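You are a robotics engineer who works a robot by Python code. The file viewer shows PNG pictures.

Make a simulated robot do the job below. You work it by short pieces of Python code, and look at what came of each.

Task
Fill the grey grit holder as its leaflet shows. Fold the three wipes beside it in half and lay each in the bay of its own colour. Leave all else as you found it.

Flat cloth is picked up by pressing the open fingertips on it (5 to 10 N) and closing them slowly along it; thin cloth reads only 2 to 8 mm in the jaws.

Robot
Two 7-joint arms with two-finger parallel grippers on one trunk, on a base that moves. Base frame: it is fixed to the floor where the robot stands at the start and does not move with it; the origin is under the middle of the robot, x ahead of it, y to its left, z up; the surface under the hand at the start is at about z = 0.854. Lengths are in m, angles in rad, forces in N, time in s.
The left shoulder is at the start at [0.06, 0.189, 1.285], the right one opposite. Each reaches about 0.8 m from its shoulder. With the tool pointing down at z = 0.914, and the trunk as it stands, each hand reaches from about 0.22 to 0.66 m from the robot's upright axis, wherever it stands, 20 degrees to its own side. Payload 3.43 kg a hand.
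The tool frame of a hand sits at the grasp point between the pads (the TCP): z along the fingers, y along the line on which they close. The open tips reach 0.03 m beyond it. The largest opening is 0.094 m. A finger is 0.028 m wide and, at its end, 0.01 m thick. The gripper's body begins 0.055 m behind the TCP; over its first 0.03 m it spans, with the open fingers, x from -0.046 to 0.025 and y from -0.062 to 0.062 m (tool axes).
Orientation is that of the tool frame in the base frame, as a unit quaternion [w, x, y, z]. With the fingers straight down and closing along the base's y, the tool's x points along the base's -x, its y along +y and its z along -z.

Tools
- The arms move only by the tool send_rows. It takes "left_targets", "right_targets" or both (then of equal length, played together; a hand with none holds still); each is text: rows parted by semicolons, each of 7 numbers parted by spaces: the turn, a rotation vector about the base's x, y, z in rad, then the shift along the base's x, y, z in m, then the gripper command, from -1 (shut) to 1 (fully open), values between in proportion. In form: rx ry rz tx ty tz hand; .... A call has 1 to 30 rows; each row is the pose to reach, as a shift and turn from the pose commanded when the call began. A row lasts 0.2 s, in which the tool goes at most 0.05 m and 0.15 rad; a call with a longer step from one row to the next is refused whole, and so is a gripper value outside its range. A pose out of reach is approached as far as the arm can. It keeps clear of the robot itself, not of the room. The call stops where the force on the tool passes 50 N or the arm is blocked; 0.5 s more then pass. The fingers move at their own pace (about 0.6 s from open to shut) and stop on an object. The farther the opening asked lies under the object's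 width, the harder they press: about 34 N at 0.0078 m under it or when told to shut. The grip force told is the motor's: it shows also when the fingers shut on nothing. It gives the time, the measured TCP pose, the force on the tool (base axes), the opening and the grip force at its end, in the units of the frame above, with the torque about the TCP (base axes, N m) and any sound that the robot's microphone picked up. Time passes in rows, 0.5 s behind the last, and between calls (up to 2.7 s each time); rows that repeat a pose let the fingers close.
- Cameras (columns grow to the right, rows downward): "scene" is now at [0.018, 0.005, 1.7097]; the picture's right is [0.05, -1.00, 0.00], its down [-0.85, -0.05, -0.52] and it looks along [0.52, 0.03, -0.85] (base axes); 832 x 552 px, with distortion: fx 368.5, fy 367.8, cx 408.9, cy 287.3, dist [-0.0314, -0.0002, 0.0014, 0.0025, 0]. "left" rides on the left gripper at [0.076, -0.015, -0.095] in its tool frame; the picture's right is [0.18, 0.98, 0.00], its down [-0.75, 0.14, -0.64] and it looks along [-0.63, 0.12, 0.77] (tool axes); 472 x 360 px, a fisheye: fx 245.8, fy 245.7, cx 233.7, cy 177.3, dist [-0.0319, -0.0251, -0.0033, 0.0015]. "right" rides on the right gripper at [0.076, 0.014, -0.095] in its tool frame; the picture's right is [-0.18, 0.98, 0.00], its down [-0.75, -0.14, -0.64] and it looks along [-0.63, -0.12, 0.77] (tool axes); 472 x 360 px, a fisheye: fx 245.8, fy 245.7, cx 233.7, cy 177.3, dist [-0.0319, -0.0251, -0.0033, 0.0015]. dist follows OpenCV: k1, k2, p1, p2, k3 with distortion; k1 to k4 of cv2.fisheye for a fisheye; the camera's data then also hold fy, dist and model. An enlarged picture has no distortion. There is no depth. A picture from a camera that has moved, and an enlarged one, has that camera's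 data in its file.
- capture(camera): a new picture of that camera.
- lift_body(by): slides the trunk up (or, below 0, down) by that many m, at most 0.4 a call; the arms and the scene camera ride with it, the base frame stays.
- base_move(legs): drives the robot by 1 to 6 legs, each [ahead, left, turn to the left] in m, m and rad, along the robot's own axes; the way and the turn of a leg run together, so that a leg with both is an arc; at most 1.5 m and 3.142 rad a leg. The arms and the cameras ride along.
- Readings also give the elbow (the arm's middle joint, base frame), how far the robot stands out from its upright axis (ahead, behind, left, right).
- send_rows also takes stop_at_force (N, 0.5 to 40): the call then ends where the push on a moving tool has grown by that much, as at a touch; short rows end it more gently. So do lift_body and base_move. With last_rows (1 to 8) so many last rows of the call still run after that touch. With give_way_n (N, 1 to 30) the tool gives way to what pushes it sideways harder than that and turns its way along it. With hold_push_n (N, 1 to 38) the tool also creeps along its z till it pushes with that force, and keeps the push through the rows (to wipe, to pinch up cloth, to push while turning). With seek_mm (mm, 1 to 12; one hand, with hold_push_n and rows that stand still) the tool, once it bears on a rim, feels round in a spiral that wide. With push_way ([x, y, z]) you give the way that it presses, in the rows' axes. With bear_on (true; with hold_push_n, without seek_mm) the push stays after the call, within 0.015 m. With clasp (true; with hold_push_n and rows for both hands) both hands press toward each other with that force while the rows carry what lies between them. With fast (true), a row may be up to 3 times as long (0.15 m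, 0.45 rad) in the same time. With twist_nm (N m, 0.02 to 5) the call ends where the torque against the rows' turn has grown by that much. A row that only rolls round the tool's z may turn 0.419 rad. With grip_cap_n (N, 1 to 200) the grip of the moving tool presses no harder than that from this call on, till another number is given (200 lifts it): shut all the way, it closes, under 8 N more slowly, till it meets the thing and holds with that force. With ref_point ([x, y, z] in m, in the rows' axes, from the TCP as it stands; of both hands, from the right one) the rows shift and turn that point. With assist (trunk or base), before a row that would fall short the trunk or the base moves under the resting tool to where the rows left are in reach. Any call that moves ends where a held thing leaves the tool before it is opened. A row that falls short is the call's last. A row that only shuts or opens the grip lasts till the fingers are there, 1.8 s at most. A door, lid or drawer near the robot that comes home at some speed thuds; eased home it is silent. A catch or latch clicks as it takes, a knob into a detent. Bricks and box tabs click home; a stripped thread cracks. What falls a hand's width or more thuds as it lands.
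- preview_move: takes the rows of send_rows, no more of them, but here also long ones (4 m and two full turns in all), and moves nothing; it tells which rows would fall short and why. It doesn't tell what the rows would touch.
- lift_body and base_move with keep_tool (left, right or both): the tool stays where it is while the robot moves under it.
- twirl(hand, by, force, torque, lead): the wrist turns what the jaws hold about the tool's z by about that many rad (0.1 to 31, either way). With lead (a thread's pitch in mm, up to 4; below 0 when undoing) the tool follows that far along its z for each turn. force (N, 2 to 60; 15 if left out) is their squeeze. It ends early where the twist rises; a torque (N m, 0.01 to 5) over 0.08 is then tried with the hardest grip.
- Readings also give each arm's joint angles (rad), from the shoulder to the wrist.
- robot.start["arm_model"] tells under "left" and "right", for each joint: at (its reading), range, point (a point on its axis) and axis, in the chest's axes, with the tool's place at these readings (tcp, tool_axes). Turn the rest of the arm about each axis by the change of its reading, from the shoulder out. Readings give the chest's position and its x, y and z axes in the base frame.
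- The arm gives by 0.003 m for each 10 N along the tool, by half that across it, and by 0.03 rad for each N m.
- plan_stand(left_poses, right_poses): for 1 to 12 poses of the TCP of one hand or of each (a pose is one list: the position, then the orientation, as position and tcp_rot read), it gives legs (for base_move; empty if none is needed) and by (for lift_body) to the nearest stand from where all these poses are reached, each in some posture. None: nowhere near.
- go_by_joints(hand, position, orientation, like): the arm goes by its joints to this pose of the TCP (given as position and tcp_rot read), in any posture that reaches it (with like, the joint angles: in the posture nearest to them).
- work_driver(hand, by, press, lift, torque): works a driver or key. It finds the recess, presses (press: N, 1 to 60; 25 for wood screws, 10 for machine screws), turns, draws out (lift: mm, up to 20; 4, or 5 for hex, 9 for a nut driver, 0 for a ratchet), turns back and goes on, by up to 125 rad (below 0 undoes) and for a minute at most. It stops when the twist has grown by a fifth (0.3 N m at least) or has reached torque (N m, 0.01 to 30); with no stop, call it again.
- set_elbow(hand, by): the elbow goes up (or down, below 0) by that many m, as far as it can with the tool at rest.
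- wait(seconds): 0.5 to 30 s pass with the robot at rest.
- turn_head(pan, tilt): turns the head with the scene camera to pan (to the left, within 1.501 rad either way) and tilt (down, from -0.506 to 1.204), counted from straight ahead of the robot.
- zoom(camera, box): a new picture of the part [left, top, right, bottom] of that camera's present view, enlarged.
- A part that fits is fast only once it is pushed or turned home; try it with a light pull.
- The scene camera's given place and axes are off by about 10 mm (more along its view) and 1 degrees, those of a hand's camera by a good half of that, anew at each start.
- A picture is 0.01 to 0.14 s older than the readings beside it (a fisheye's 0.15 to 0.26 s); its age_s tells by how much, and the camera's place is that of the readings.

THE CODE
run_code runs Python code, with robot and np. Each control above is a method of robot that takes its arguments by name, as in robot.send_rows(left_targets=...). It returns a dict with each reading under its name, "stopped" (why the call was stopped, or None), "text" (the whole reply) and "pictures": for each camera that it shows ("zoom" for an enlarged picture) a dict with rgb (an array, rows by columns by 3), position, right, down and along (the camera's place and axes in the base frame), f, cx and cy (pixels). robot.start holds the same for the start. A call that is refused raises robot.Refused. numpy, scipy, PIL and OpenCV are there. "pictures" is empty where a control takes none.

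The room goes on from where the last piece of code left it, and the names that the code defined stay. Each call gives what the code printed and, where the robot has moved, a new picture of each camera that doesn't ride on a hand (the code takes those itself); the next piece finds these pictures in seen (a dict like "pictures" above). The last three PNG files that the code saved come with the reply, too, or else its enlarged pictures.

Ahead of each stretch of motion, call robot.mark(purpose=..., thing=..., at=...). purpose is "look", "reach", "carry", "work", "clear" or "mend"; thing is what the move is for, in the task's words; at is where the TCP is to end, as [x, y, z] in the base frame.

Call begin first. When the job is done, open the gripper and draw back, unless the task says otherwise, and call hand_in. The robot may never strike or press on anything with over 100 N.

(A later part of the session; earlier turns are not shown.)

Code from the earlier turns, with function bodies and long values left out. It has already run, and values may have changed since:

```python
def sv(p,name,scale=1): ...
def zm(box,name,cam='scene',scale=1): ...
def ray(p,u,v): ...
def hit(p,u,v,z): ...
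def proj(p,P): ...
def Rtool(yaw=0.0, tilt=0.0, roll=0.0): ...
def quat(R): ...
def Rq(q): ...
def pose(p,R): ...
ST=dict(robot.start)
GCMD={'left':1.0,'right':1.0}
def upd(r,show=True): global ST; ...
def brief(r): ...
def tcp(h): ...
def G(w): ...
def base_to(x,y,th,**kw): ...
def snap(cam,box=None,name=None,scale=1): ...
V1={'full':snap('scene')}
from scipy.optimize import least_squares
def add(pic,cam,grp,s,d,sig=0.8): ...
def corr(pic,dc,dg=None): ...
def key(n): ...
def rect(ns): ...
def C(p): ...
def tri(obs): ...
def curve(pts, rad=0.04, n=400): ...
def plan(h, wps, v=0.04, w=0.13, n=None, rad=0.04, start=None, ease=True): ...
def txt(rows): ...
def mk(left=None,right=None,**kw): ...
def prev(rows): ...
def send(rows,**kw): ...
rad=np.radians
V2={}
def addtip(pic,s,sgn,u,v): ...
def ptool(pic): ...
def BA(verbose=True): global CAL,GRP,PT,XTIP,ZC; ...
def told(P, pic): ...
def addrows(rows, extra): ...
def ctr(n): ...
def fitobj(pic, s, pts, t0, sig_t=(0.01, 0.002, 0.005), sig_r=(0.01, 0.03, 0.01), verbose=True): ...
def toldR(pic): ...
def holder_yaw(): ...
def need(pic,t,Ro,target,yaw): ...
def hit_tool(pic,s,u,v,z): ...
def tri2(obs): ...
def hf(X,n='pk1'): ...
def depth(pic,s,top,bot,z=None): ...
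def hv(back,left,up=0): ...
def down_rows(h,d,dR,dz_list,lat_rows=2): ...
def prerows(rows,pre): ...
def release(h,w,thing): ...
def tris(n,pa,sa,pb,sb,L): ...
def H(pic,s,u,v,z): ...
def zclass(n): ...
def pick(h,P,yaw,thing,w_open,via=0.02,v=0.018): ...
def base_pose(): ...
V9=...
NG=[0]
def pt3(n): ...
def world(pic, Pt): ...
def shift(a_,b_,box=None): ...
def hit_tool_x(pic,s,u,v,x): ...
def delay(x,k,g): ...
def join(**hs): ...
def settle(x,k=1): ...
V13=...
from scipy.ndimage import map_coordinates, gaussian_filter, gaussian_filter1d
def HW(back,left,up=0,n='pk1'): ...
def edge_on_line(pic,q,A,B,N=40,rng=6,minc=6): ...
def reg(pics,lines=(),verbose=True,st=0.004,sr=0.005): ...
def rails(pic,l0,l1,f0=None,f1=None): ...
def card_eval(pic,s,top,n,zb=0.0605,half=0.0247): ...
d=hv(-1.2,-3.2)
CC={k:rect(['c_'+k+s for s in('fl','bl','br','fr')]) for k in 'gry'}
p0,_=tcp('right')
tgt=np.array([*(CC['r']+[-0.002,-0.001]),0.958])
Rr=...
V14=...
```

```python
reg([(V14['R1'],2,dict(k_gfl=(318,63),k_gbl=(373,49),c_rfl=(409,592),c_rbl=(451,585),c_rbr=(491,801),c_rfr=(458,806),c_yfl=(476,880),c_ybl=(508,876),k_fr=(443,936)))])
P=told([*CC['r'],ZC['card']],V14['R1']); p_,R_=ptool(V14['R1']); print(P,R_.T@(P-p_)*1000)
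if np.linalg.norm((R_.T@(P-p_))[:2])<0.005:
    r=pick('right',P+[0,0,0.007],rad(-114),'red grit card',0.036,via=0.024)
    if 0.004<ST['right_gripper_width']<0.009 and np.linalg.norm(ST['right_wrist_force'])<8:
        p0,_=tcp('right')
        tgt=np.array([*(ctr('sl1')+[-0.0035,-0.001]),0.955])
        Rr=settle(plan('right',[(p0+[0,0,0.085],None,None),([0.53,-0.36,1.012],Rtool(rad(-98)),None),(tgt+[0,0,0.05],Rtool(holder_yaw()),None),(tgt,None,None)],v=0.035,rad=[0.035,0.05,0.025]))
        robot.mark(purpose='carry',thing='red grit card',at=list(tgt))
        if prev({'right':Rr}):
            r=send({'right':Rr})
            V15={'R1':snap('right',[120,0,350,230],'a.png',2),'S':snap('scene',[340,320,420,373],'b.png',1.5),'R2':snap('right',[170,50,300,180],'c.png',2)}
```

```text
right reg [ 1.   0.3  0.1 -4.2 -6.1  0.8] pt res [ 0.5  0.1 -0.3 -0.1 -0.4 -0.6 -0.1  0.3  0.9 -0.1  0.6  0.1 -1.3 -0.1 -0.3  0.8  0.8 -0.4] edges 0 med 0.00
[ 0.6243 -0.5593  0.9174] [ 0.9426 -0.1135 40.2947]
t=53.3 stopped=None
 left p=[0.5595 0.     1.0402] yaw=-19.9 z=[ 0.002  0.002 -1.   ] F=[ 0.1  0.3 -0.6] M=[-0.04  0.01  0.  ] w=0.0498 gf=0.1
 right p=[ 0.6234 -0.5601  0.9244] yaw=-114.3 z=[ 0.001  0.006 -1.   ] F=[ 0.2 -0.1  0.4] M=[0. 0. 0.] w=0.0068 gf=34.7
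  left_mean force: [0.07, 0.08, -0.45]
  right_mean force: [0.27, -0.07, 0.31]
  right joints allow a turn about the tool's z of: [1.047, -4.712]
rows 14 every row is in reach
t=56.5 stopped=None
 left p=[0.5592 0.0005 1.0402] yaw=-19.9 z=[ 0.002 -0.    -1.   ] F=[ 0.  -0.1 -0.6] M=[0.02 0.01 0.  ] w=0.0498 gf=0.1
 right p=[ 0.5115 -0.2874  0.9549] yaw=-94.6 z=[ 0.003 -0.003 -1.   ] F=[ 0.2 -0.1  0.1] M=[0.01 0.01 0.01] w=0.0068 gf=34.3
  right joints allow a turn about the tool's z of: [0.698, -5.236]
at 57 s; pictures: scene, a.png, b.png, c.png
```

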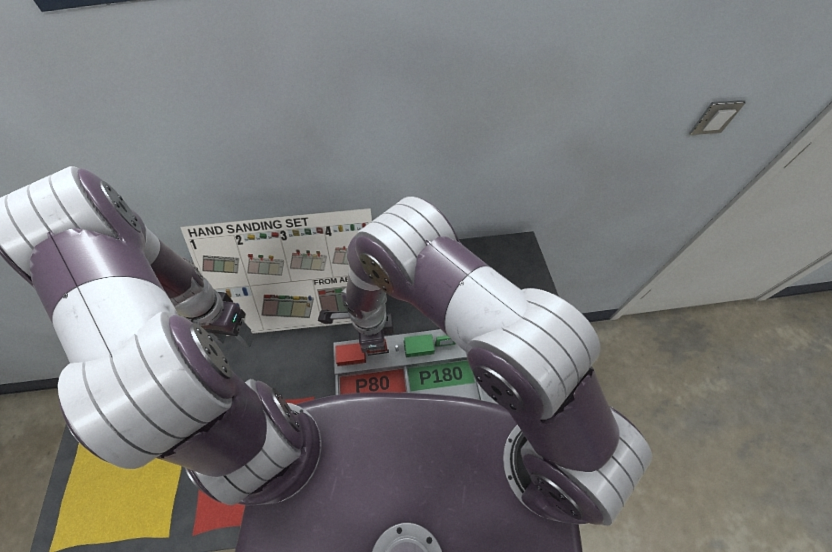

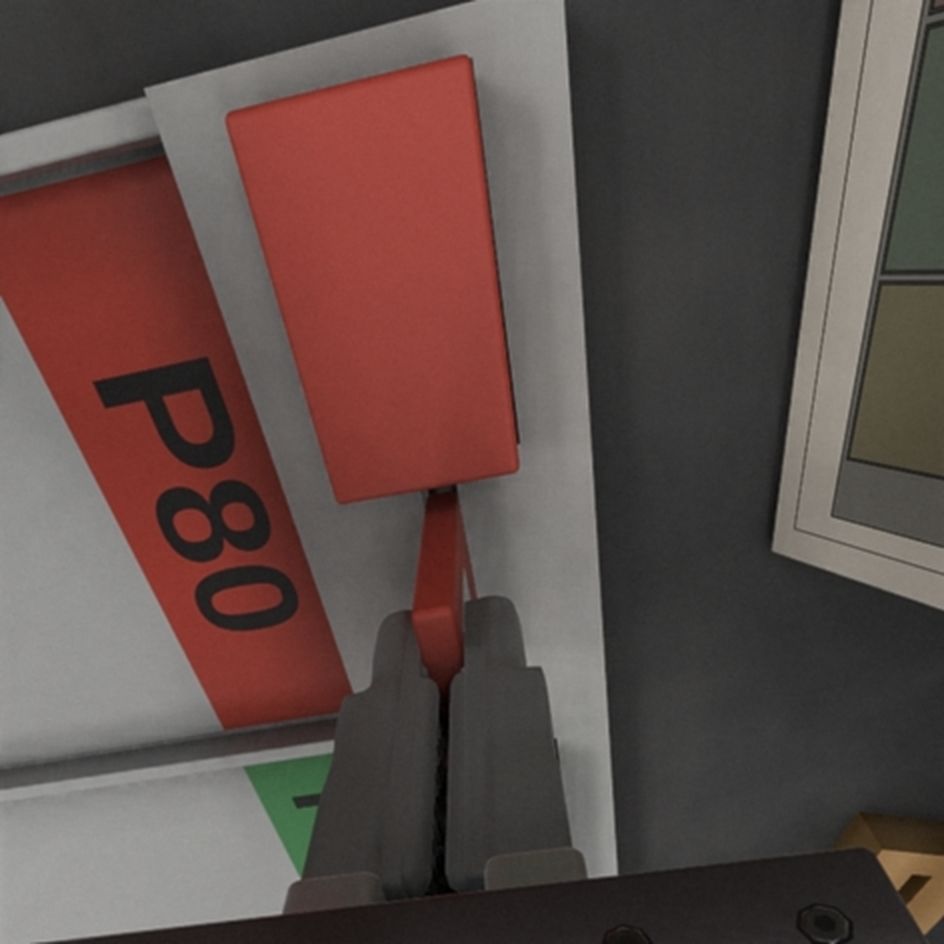

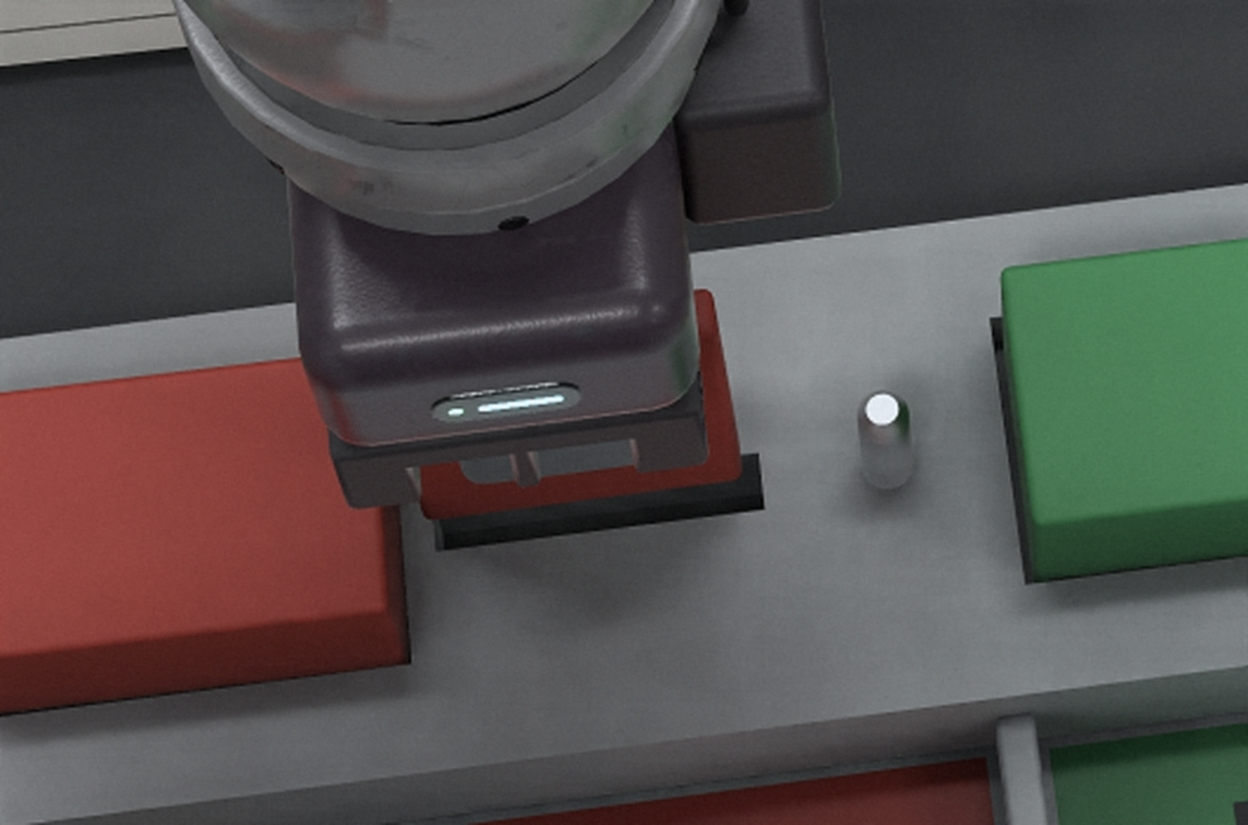

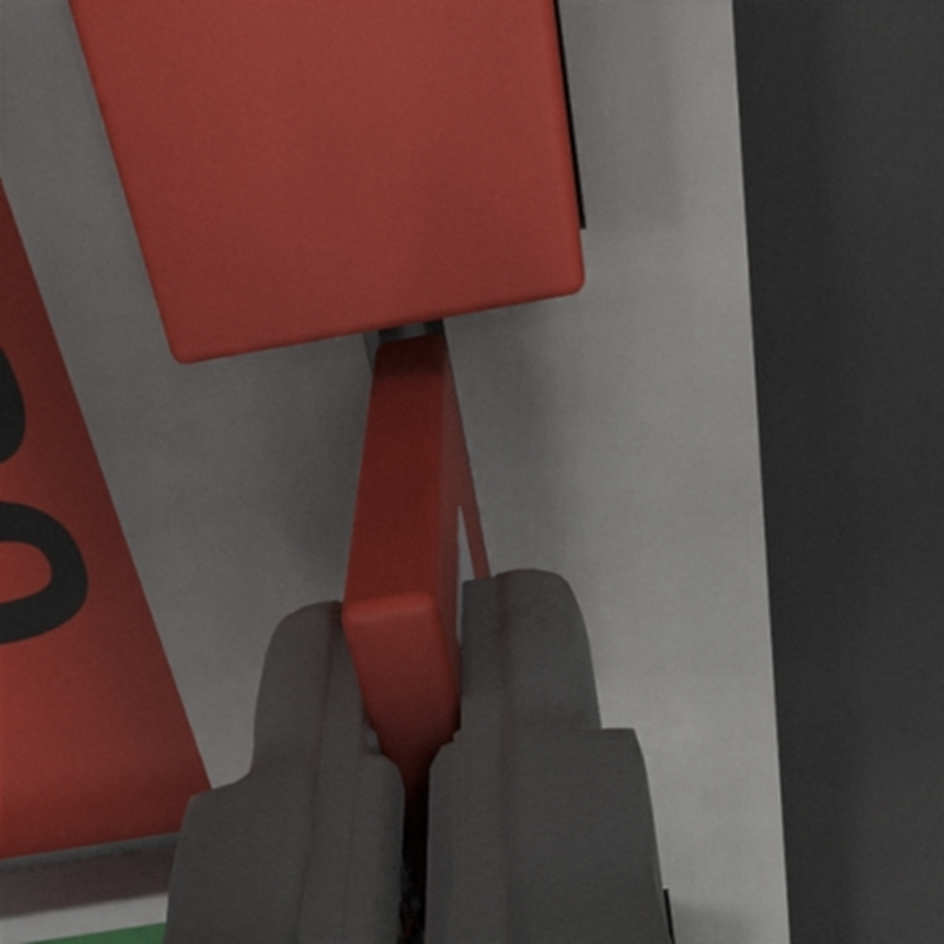

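```python
reg([(V15['R1'],2,dict(pk1_bl=(473,56),pk1_br=(520,442),rail_fl=(144,88),leafR=(772,551))),(V15['R2'],2,dict(pk1_br=(586,228)))],rails(V15['R1'],35,-150,20,-75))
reg([(V15['S'],1.5,dict(sl1_fl=(436,550),sl1_fr=(764,508),sl1_br=(759,453),pk1_fr=(411,663),pk2_fl=(1026,584),pk2_bl=(989,318),pin1=(882,408)))])
card_eval(V15['R2'],2,[(342,609),(432,590)],'sl1',half=0.0255)
for up in(0.010,0.012): print(up,[hf(H(V15['S'],1.5,u,v,ZC['rail']+up),'sl1').round(1) for u,v in[(422,521),(744,477)]])
```

```text
right reg [ 4.2  2.   0.8  3.  -2.5 -0.5] pt res [-0.2  0.6 -0.1  1.  -0.3 -0.5  0.4 -0.3 -0.4 -0. ] edges 32 med 0.06
scene reg [-2.3 -0.9  1.5  1.4 -1.6 -0.9] pt res [-0.6  0.2  0.   0.4 -0.4  0.1  0.2 -0.4 -0.3 -0.8  0.4 -0.2  0.6  0.8] edges 0 med 0.00
top corners in tool [[25.5 -3.   6.5]
 [25.5  4.3  7.2]]
bottom end [ 1.3 27.3 11.6]
bottom end [  1.5 -23.7  11.5]
0.01 [array([-3.3, 27. , 10. ]), array([ -2.8, -23.5,  10. ])]
0.012 [array([-4. , 26.8, 12. ]), array([ -3.6, -23.5,  12. ])]
at 57 s; pictures: none, as the robot has not moved
```

```python
d=hv(-1.0,-1.7)
p0,_=tcp('right')
robot.mark(purpose='carry',thing='red grit card',at=list(p0+d+[0,0,-0.0285]))
r=send(down_rows('right',d,[0,0,-0.004],[2,3,3,2.5,2.5,3,3.5,3.5,3,2,2,1.5,1.5],lat_rows=2),stop_at_force=4)
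print('moved',(tcp('right')[0]-p0)*1000, d*1000)
p=snap('right',[170,50,300,180],'a.png',1); p=snap('scene',[340,320,420,373],'b.png',1)
```

```text
t=59.4 stopped=stopped in row 12 (right hand): the force on the tool changed by as much as was asked; the commanded pose now lies on the row's line, as far along as the tool got
 left p=[0.5597 0.0005 1.0401] yaw=-19.9 z=[ 0.002 -0.    -1.   ] F=[ 0.1 -0.2 -0.7] M=[0.03 0.01 0.  ] w=0.0498 gf=0.1
 right p=[ 0.5114 -0.2893  0.9264] yaw=-94.6 z=[ 0.003 -0.003 -1.   ] F=[ 0.1 -0.1  0.3] M=[ 0.   -0.02  0.  ] w=0.0068 gf=33.9
  right joints allow a turn about the tool's z of: [0.698, -5.236]
  stopped in row 12 (right hand): the force on the tool changed by as much as was asked; the commanded pose now lies on the row's line, as far along as the tool got
moved [ -0.1  -1.9 -28.5] [-1.1406 -1.609   0.    ]
at 59 s; pictures: scene, a.png, b.png
```

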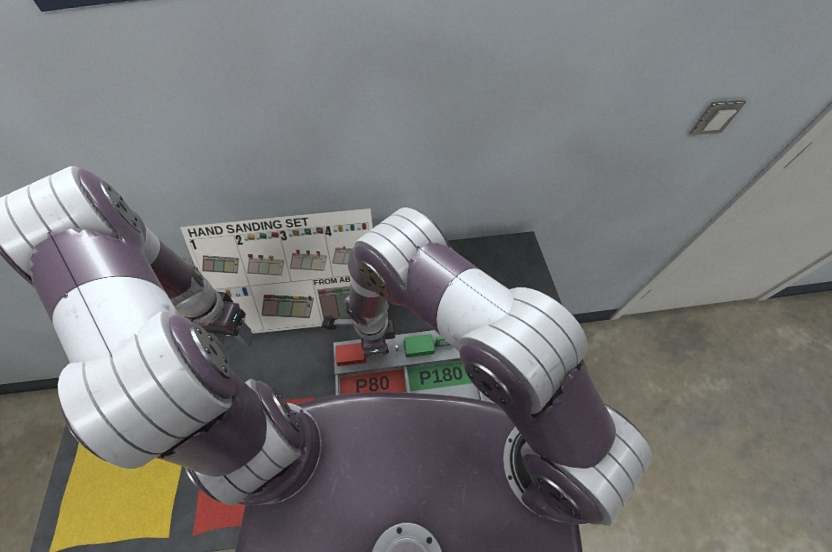

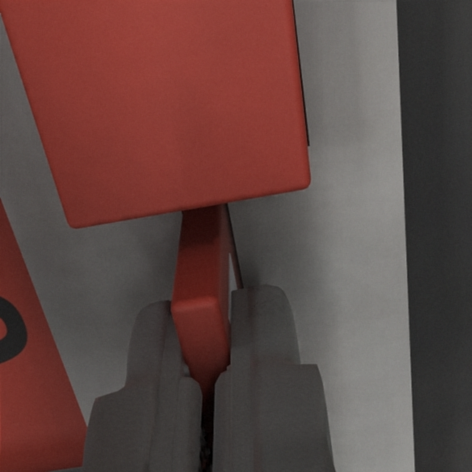

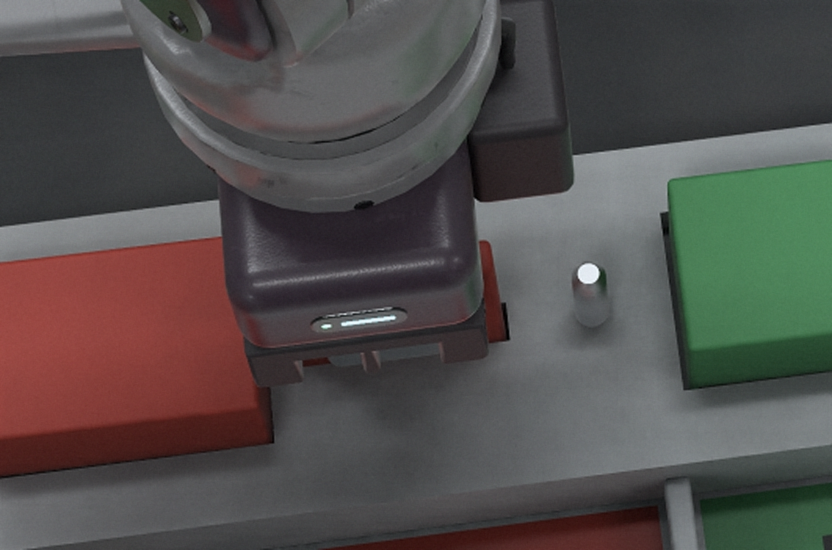

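```python
p0,_=tcp('right')
tgt=np.array([*(CC['y']+[-0.002,0.0]),0.958])
GCMD['right']=G(0.036)
Rr=settle(delay(plan('right',[(p0+[0,0,0.06],None,None),(tgt+[-0.008,0.02,0.025],Rtool(rad(-114)),None),(tgt,None,None)],rad=0.035,v=0.042),1,G(0.036)))
robot.mark(purpose='reach',thing='yellow grit card',at=list(tgt))
if prev({'right':Rr}):
    r=send({'right':Rr})
    V16={'R1':snap('right',[135,20,335,220],'a.png',2),'S':snap('scene',[325,305,475,404],'b.png',1)}
```

```text
rows 13 every row is in reach
t=62.9 stopped=None
 left p=[ 0.5594 -0.0002  1.0404] yaw=-19.9 z=[ 0.002  0.002 -1.   ] F=[ 0.4  0.  -0.6] M=[-0.01  0.05  0.  ] w=0.0498 gf=0.1
 right p=[ 0.5942 -0.6256  0.958 ] yaw=-114.2 z=[-0.003  0.001 -1.   ] F=[0.  0.  0.3] M=[ 0.   -0.01  0.  ] w=0.0357 gf=0.1
  right joints allow a turn about the tool's z of: [1.222, -4.538]
at 63 s; pictures: scene, a.png, b.png
```

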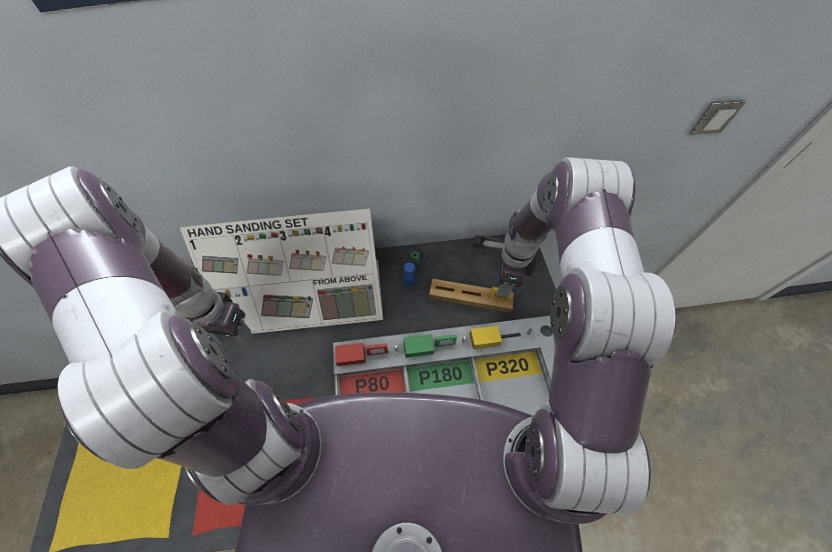

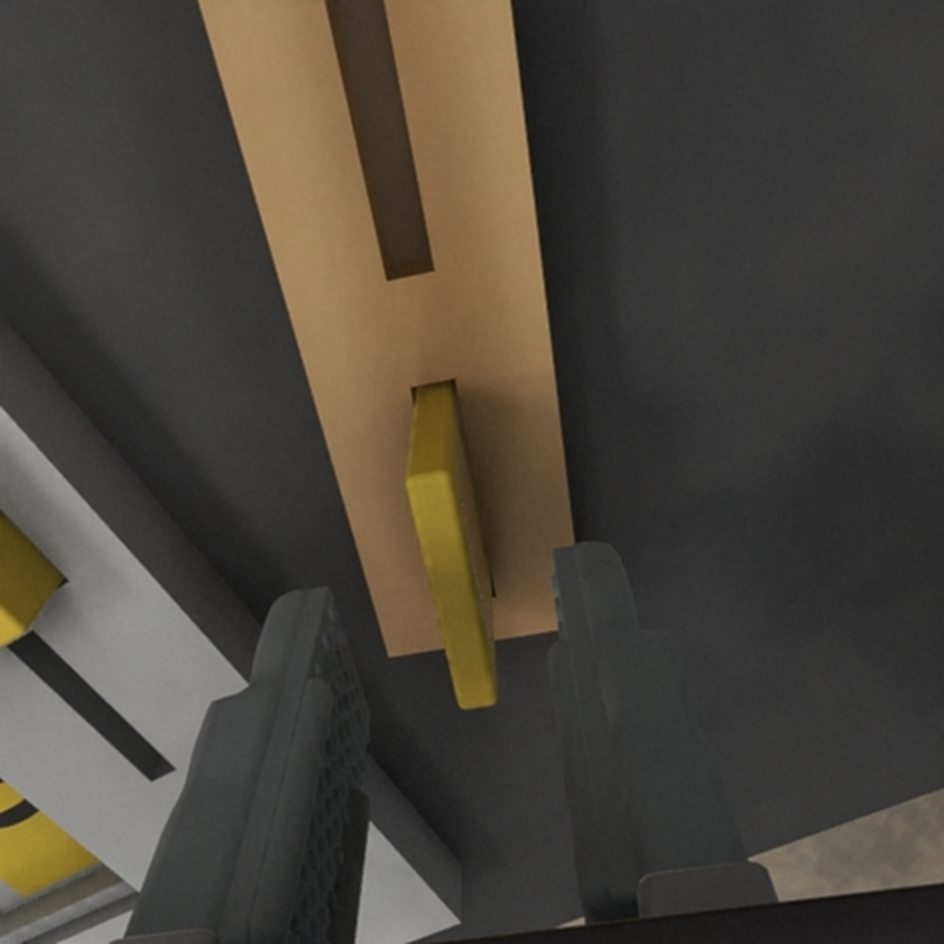

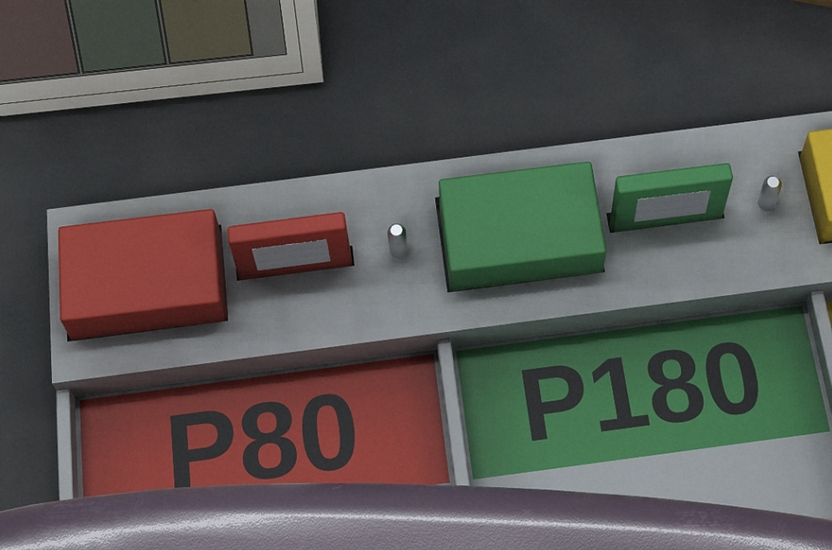

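```python
zt=tcp('right')[0][2]-0.9174
T=np.array([hit_tool(V16['R1'],2,u,v,zt) for u,v in[(405,478),(448,471),(497,706),(460,711)]]); print((T*1000).round(1))
p_,R_=ptool(V16['R1']); P=p_+R_@T.mean(0); print(P)
if np.linalg.norm(T.mean(0)[:2])<0.005:
    r=pick('right',P+[0,0,0.007],rad(-114),'yellow grit card',0.036,via=0.024)
    if 0.004<ST['right_gripper_width']<0.009 and np.linalg.norm(ST['right_wrist_force'])<8:
        p0,_=tcp('right')
        tgt=np.array([*(ctr('sl3')+[-0.0035,-0.0015]),0.955])
        Rr=settle(plan('right',[(p0+[0,0,0.06],None,None),(tgt+[0,0,0.03],Rtool(holder_yaw()),None),(tgt,None,None)],v=0.028,rad=[0.03,0.025]))
        robot.mark(purpose='carry',thing='yellow grit card',at=list(tgt))
        if prev({'right':Rr}):
            r=send({'right':Rr})
            V17={'R1':snap('right',[120,0,350,230],'a.png',2),'S':snap('scene',[475,305,560,361],'b.png',1.5),'R2':snap('right',[170,50,300,180],'c.png',2)}
```

```text
[[ 26.6  -3.4  40.6]
 [ 26.4   4.   40.6]
 [-23.2   4.3  40.6]
 [-23.1  -3.3  40.6]]
[ 0.5951 -0.6242  0.9174]
t=64.2 stopped=None
 left p=[ 0.5595 -0.0002  1.0403] yaw=-19.9 z=[ 0.002  0.002 -1.   ] F=[-0.2  0.  -0.2] M=[ 0.01 -0.02  0.  ] w=0.0498 gf=0.1
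 right p=[ 0.5945 -0.624   0.9248] yaw=-113.7 z=[ 0.003 -0.001 -1.   ] F=[ 0.  -0.1  0.4] M=[ 0.   -0.03  0.  ] w=0.0068 gf=34.0
  left_mean force: [-0.1, -0.01, -0.33]
  right_mean force: [0.11, -0.06, 0.21]
  right joints allow a turn about the tool's z of: [1.222, -4.538]
rows 9 every row is in reach
t=66.3 stopped=None
 left p=[ 0.5593 -0.0003  1.0404] yaw=-20.0 z=[ 0.002  0.002 -1.   ] F=[-0.3 -0.1  0. ] M=[ 0.02 -0.04  0.  ] w=0.0498 gf=0.0
 right p=[ 0.4836 -0.6184  0.955 ] yaw=-95.1 z=[ 0.001  0.001 -1.   ] F=[ 0.1 -0.2  0. ] M=[0.03 0.01 0.  ] w=0.0068 gf=34.1
  right joints allow a turn about the tool's z of: [1.745, -4.189]
at 66 s; pictures: scene, a.png, b.png, c.png
```

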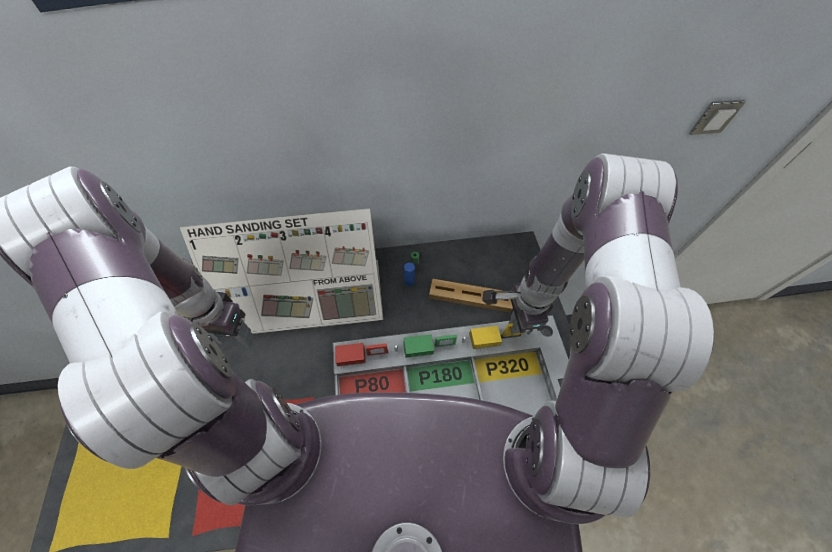

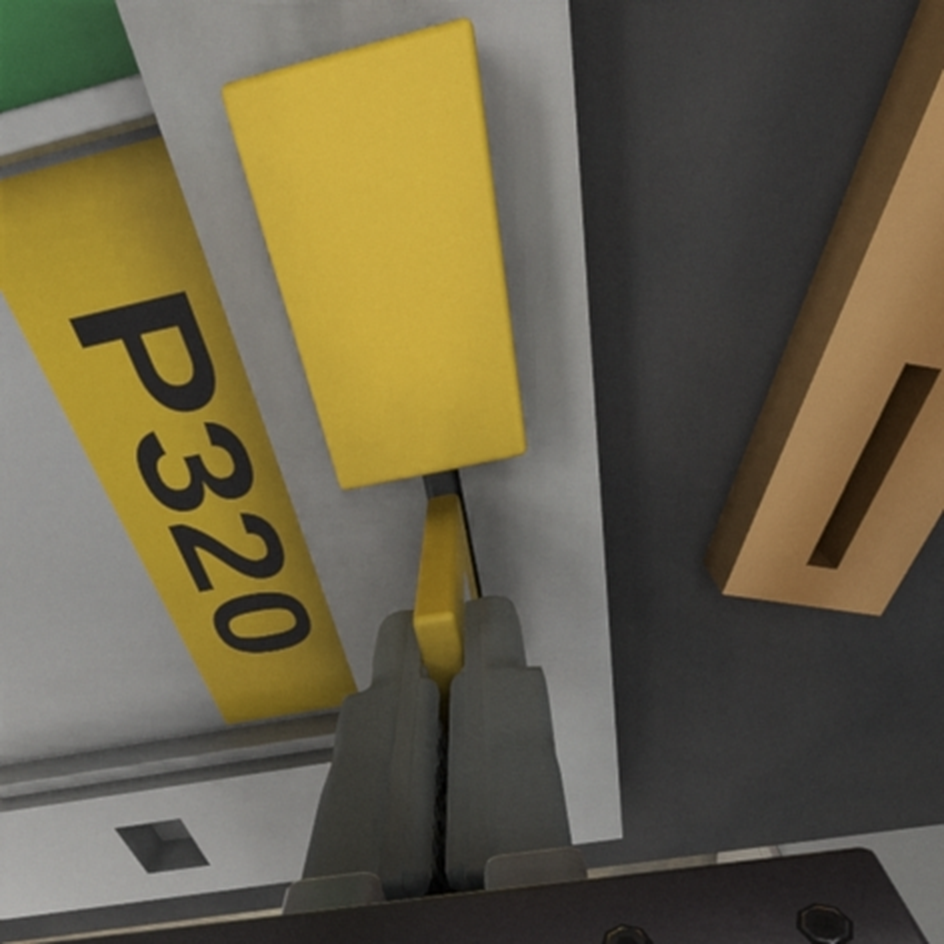

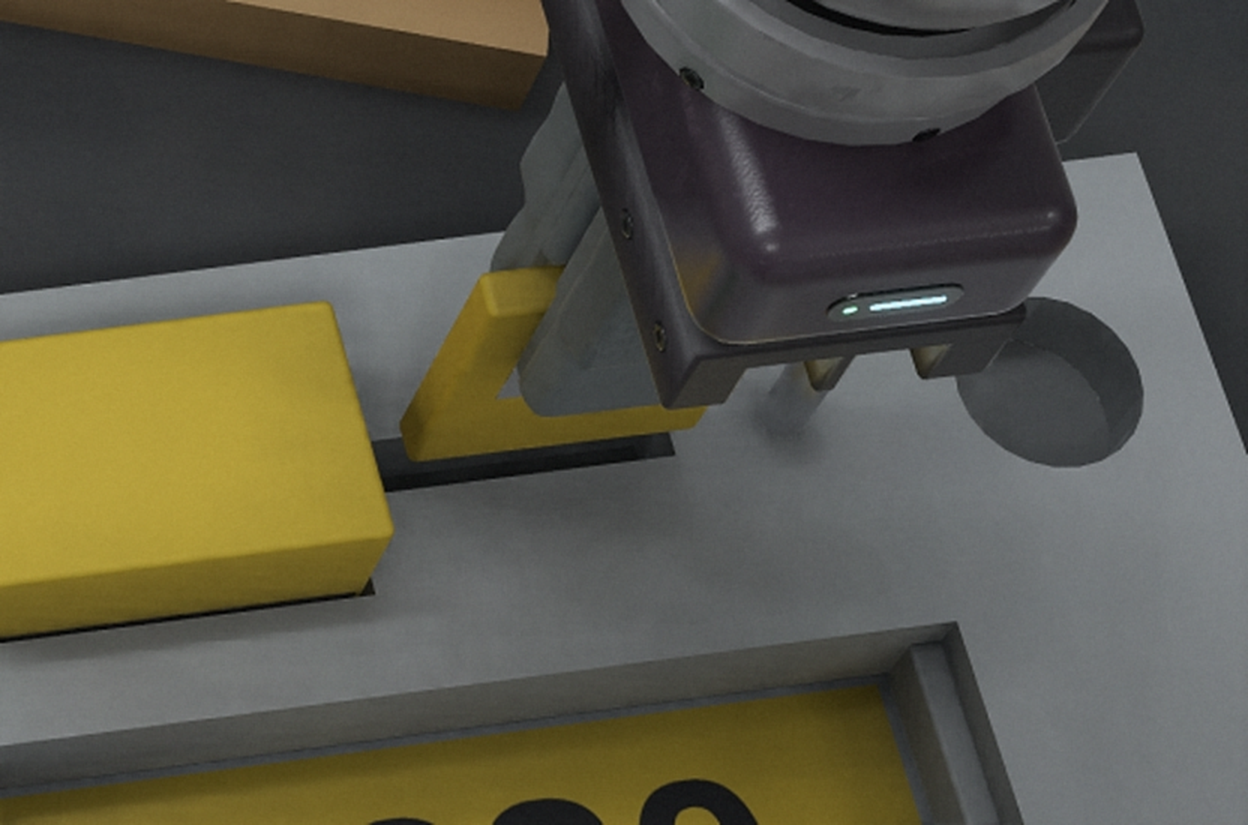

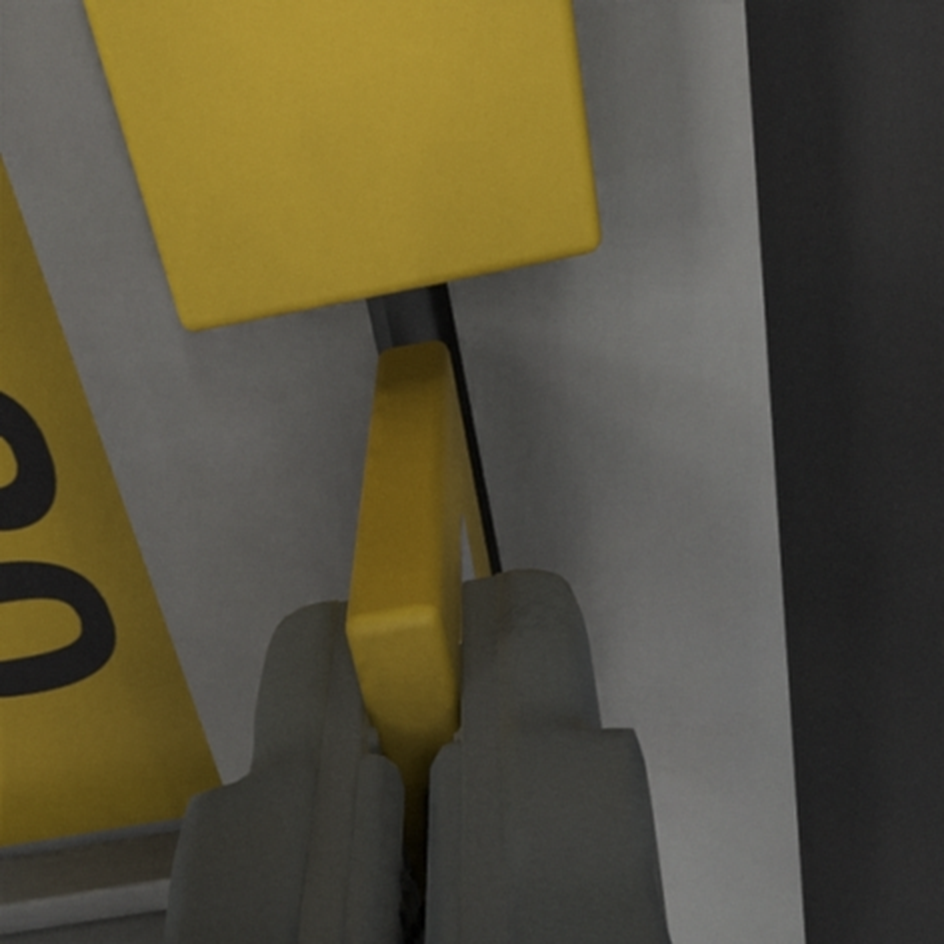

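```python
reg([(V17['R1'],2,dict(rail_br=(622,838),sq_fl=(115,828),sq_bl=(181,818),sq_br=(210,865),sq_fr=(146,874),k_fr=(724,594))),(V17['R2'],2,{})],rails(V17['R1'],-290,-510,-320,-410))
reg([(V17['S'],1.5,dict(sl3_fr=(676,454),pk3_fr=(375,595),rail_br=(1137,152),in_br=(957,622),hole=(1050,381)))])
card_eval(V17['R2'],2,[(346,623),(434,604)],'sl3',half=0.0247)
for up in(0.010,0.012): print(up,[hf(H(V17['S'],1.5,u,v,ZC['rail']+up),'sl3').round(1) for u,v in[(410,463),(696,427)]])
```

```text
right reg [ 2.8 -1.  -0.6 -0.4  0.7  0.7] pt res [-0.1  0.  -0.3  0.1 -0.5  0.2  0.3  0.1  1.2 -0.3 -0.  -0.1] edges 31 med 0.02
scene reg [ 0.   0.1 -0.3  0.7 -0.4 -1.3] pt res [-0.1  0.7  0.1 -0.5 -0.1 -0.2 -0.1  0.1  0.2 -0. ] edges 0 med 0.00
top corners in tool [[24.7 -2.9  5.9]
 [24.7  4.2  6.6]]
bottom end [ 0.1 22.7 11.3]
bottom end [ -0.1 -26.7  11.2]
0.01 [array([-3.8, 22.5, 10. ]), array([ -4. , -26.9,  10. ])]
0.012 [array([-4.6, 23.1, 12. ]), array([ -4.8, -26.1,  12. ])]
at 66 s; pictures: none, as the robot has not moved
```

```python
d=hv(-0.1,1.9)
p0,_=tcp('right')
robot.mark(purpose='carry',thing='yellow grit card',at=list(p0+d+[0,0,-0.0285]))
r=send(down_rows('right',d,[0,0,0],[2,3,3,2.5,2.5,3,3.5,3.5,3,2,2,1.5,1.5],lat_rows=2),stop_at_force=4)
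print('moved',(tcp('right')[0]-p0)*1000, d*1000)
p=snap('right',[170,50,300,180],'a.png',1); p=snap('scene',[475,305,560,361],'b.png',1)
V18={'S':snap('scene',[385,240,445,295],'c.png',1.5)}
```

```text
t=68.0 stopped=stopped in row 6 (right hand): the force on the tool changed by as much as was asked; the commanded pose now lies on the row's line, as far along as the tool got
 left p=[ 0.5593 -0.0003  1.0404] yaw=-19.9 z=[ 0.002  0.002 -1.   ] F=[-0.3 -0.2 -0.3] M=[ 0.03 -0.04  0.  ] w=0.0498 gf=0.1
 right p=[ 0.4845 -0.6171  0.9444] yaw=-95.2 z=[ 0.001  0.001 -1.   ] F=[ 0.   0.  -0.2] M=[-0.01 -0.01  0.  ] w=0.0068 gf=34.2
  right joints allow a turn about the tool's z of: [4.538, -4.189]
  stopped in row 6 (right hand): the force on the tool changed by as much as was asked; the commanded pose now lies on the row's line, as far along as the tool got
moved [  0.9   1.3 -10.6] [0.0615 1.9016 0.    ]
at 68 s; pictures: scene, a.png, b.png, c.png
```

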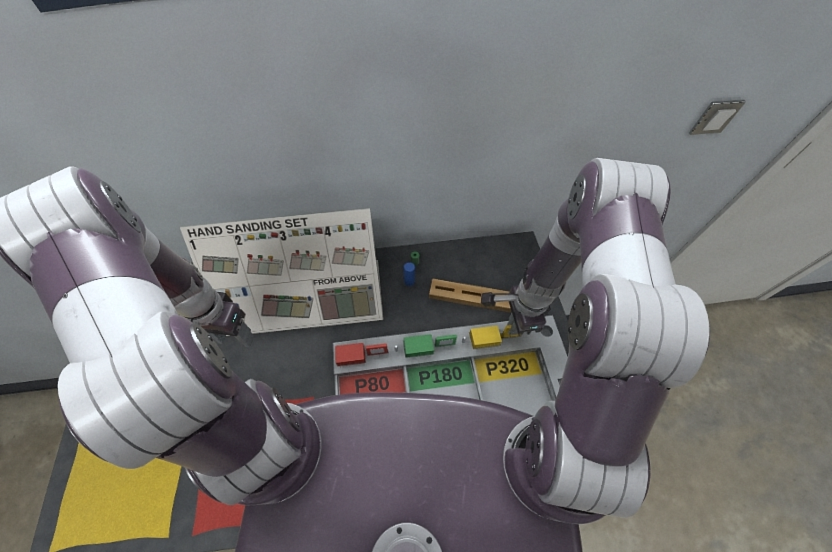

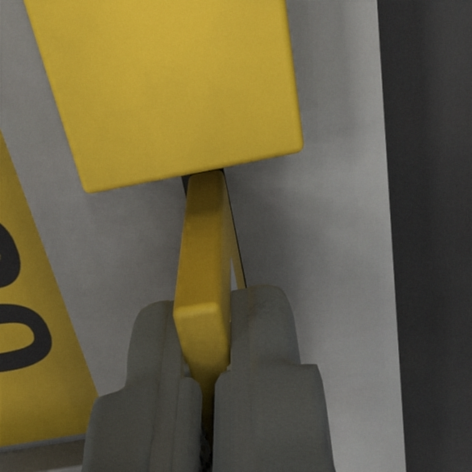

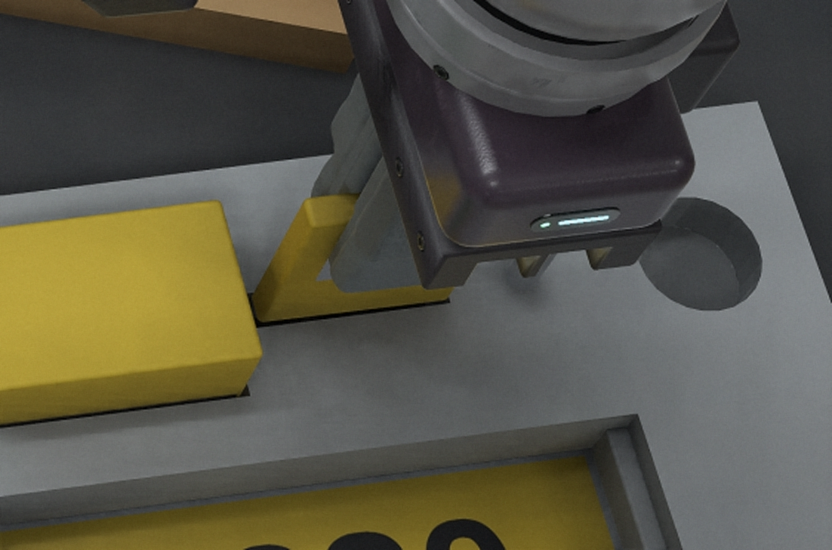

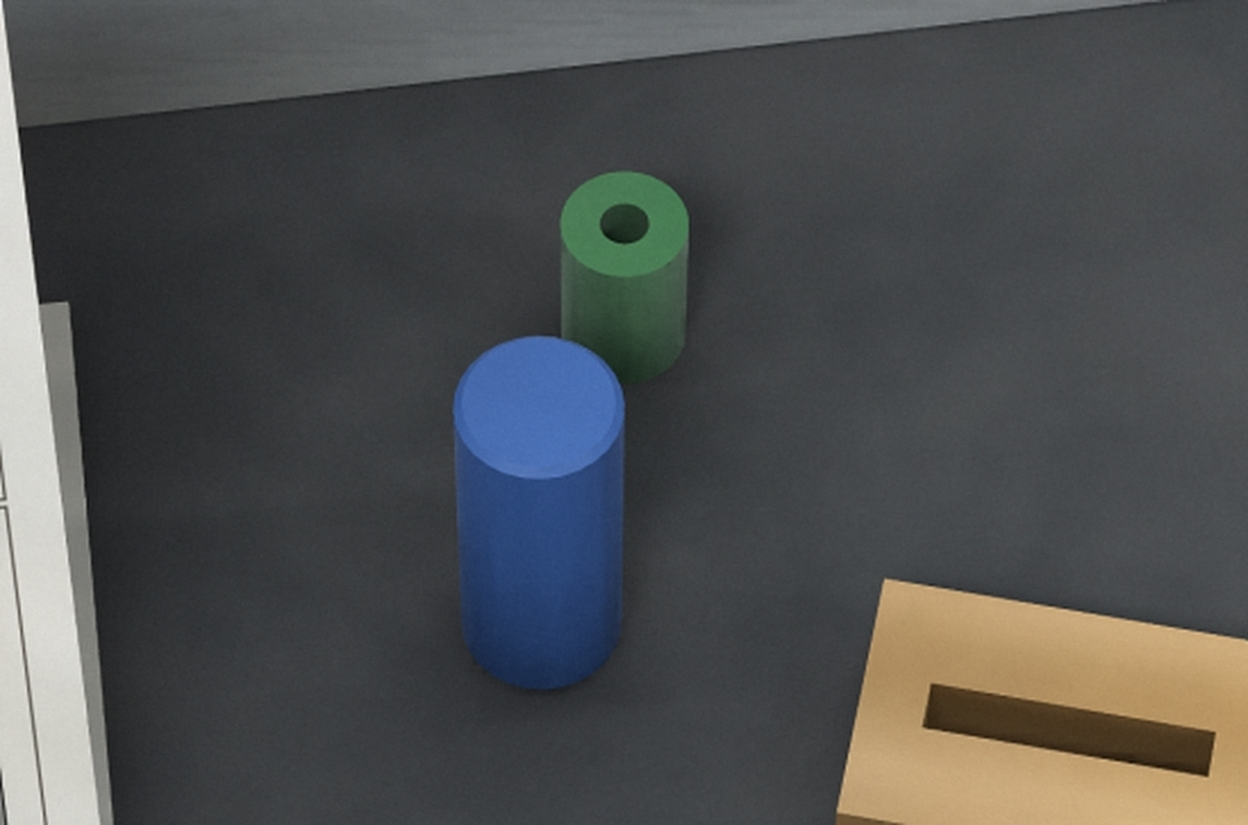

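```python
p=snap('right',[200,85,260,145],'a.png',2); p=snap('scene',[495,318,530,341],'b.png',1.5)
```

```text
at 68 s; pictures: a.png, b.png
```

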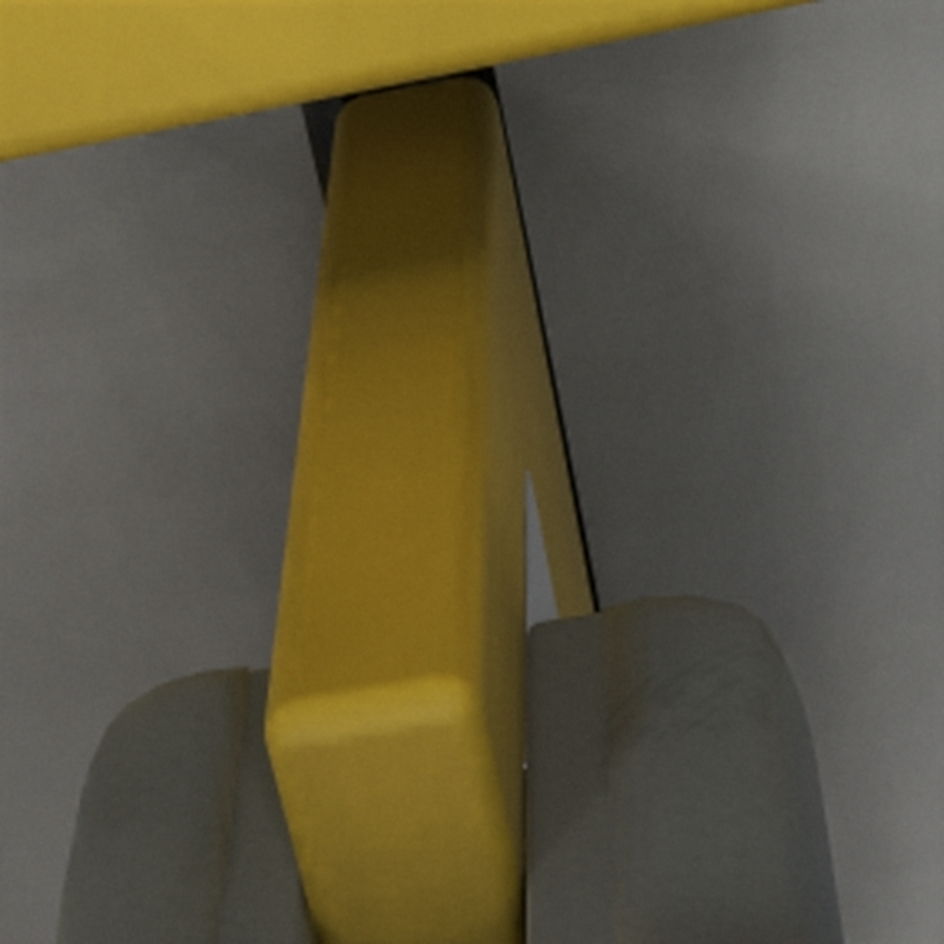

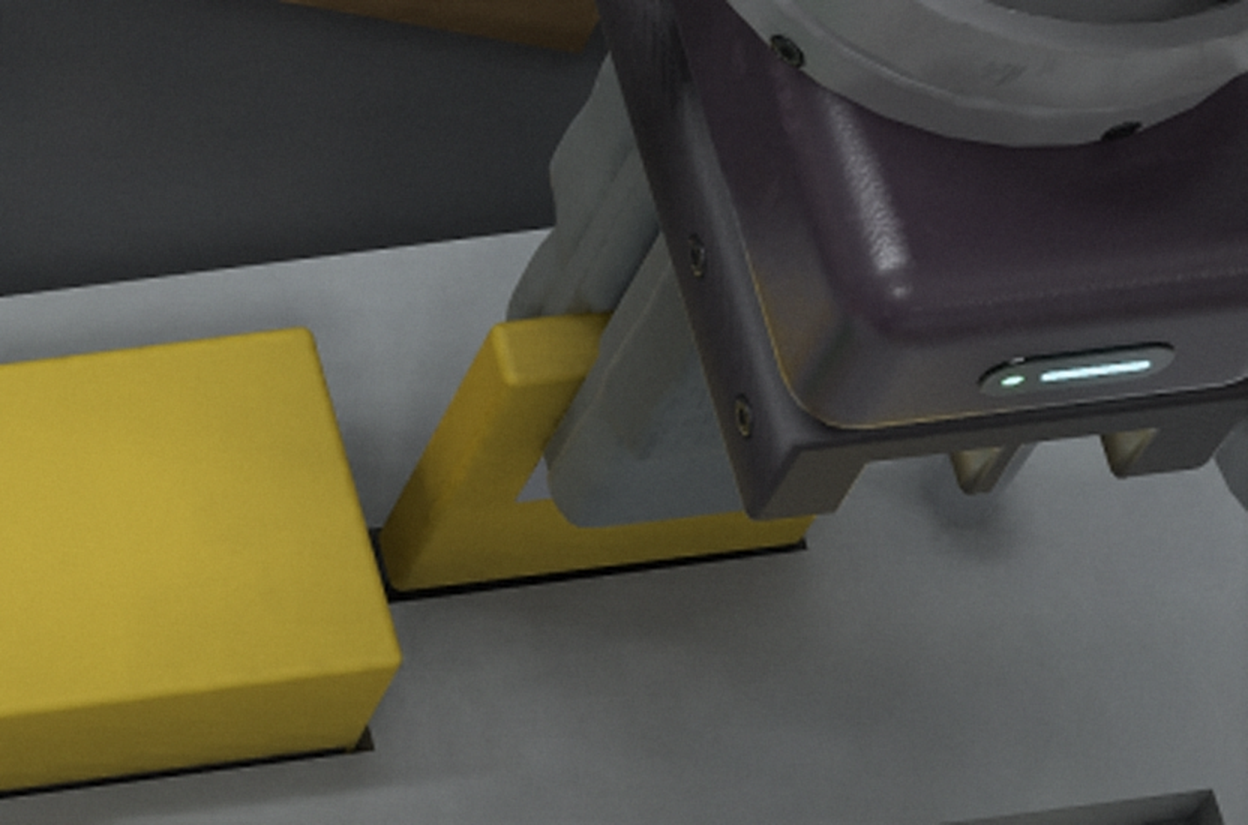

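```python
d=hv(-1.1,1.0)
p0,_=tcp('right')
robot.mark(purpose='mend',thing='yellow grit card',at=list(p0+d+[0,0,-0.0175]))
r=send(down_rows('right',d,[0,0,0],[0,1,2,3,3.5,3.5,3,2,2,1.5,1.5],lat_rows=1),stop_at_force=4)
print('moved',(tcp('right')[0]-p0)*1000, d*1000)
p=snap('scene',[475,305,560,361],'b.png',1)
reg([(V18['S'],1.5,dict(k_bl=(884,578),k_fl=(837,814),k_gbl=(931,683),k_gfl=(922,727)))],st=0.001,sr=0.002)
print(tri2([(V18['S'],1.5,625,223),(V2['rack'],1.5,167,187)]),tri2([(V18['S'],1.5,539,405),(V2['rack'],1.5,181,293)]))
for (a_,b_,z) in[((561,224),(690,224),0.8884),((600,223),(650,223),0.8884),((454,407),(625,407),0.922)]: print(np.linalg.norm(H(V18['S'],1.5,*a_,z)-H(V18['S'],1.5,*b_,z)))
print('leaflet foot',H(V18['S'],1.5,68,302,ZC['tab']+0.002))
```

```text
t=70.4 stopped=stopped in row 9 (right hand): the force on the tool changed by as much as was asked; the commanded pose now lies on the row's line, as far along as the tool got
 left p=[ 0.5594 -0.0003  1.0404] yaw=-20.0 z=[ 0.002  0.002 -1.   ] F=[-0.3  0.  -0.3] M=[ 0.   -0.05 -0.01] w=0.0498 gf=0.0
 right p=[ 0.4836 -0.6155  0.9274] yaw=-95.2 z=[ 0.001  0.001 -1.   ] F=[ 0.1 -0.1 -0.1] M=[0.02 0.01 0.  ] w=0.0068 gf=34.5
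  right joints allow a turn about the tool's z of: [4.538, -6.283]
  stopped in row 9 (right hand): the force on the tool changed by as much as was asked; the commanded pose now lies on the row's line, as far along as the tool got
moved [ -0.9   1.6 -17. ] [-1.0112  1.0897  0.    ]
scene reg [ 0.  -0.  -0.1  0.4  0.3 -0.4] pt res [-0.  -0.3  0.  -0.7 -0.4  0.8  0.4  0.3] edges 0 med 0.00
(array([ 0.7726, -0.4387,  0.8851]), np.float64(2.4288885243661814e-05)) (array([ 0.7119, -0.4091,  0.9231]), np.float64(9.121829106954379e-05))
0.024051910805243815
0.009323500401143044
0.03000860992328999
leaflet foot [ 0.7986 -0.335   0.8552]
at 70 s; pictures: scene, b.png
```

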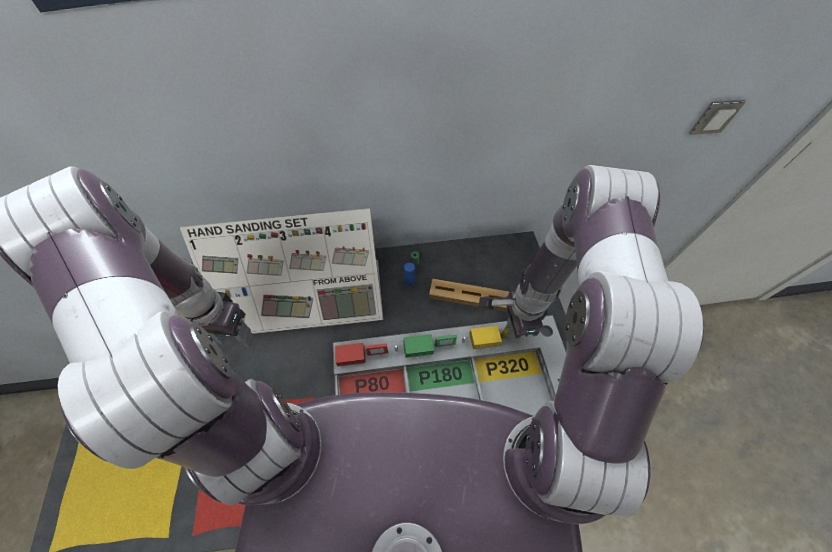

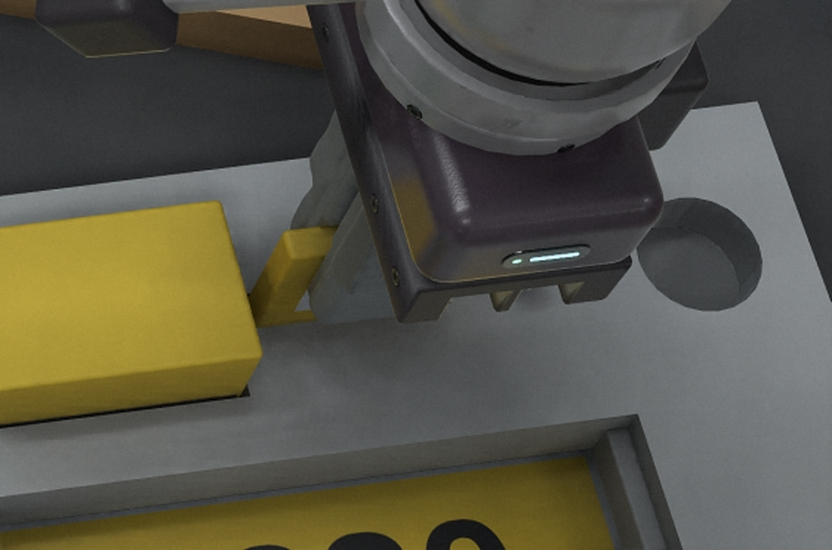

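```python
F=snap('scene'); 
z1=snap('scene',[560,280,680,360],'a.png',1)
print(H(V9['rail'],1.5,1141,183,0.0),H(V9['rail'],1.5,1247,173,0.0))
print(H(V1['full'],1,0,392,0.0),H(V1['full'],1,60,387,0.0))
r_=robot.plan_stand(left_poses=[pose([0.83,0.285,0.897],Rtool(rad(-10))),pose([0.511,-0.333,0.92],Rtool(rad(-95)))],right_poses=[pose([0.771,-0.438,0.897],Rtool(rad(-20))),pose([0.483,-0.663,0.92],Rtool(rad(-95)))]); print(r_['text'],ST['robot x, y, heading'])
```

```text
[ 0.7827 -1.2563  0.    ] [ 0.7758 -1.3141  0.    ]
[1.0634 1.8921 0.    ] [1.0274 1.5842 0.    ]
legs: None
by: None [0.1799, -0.3003, -0.263]
at 70 s; pictures: scene, a.png
```

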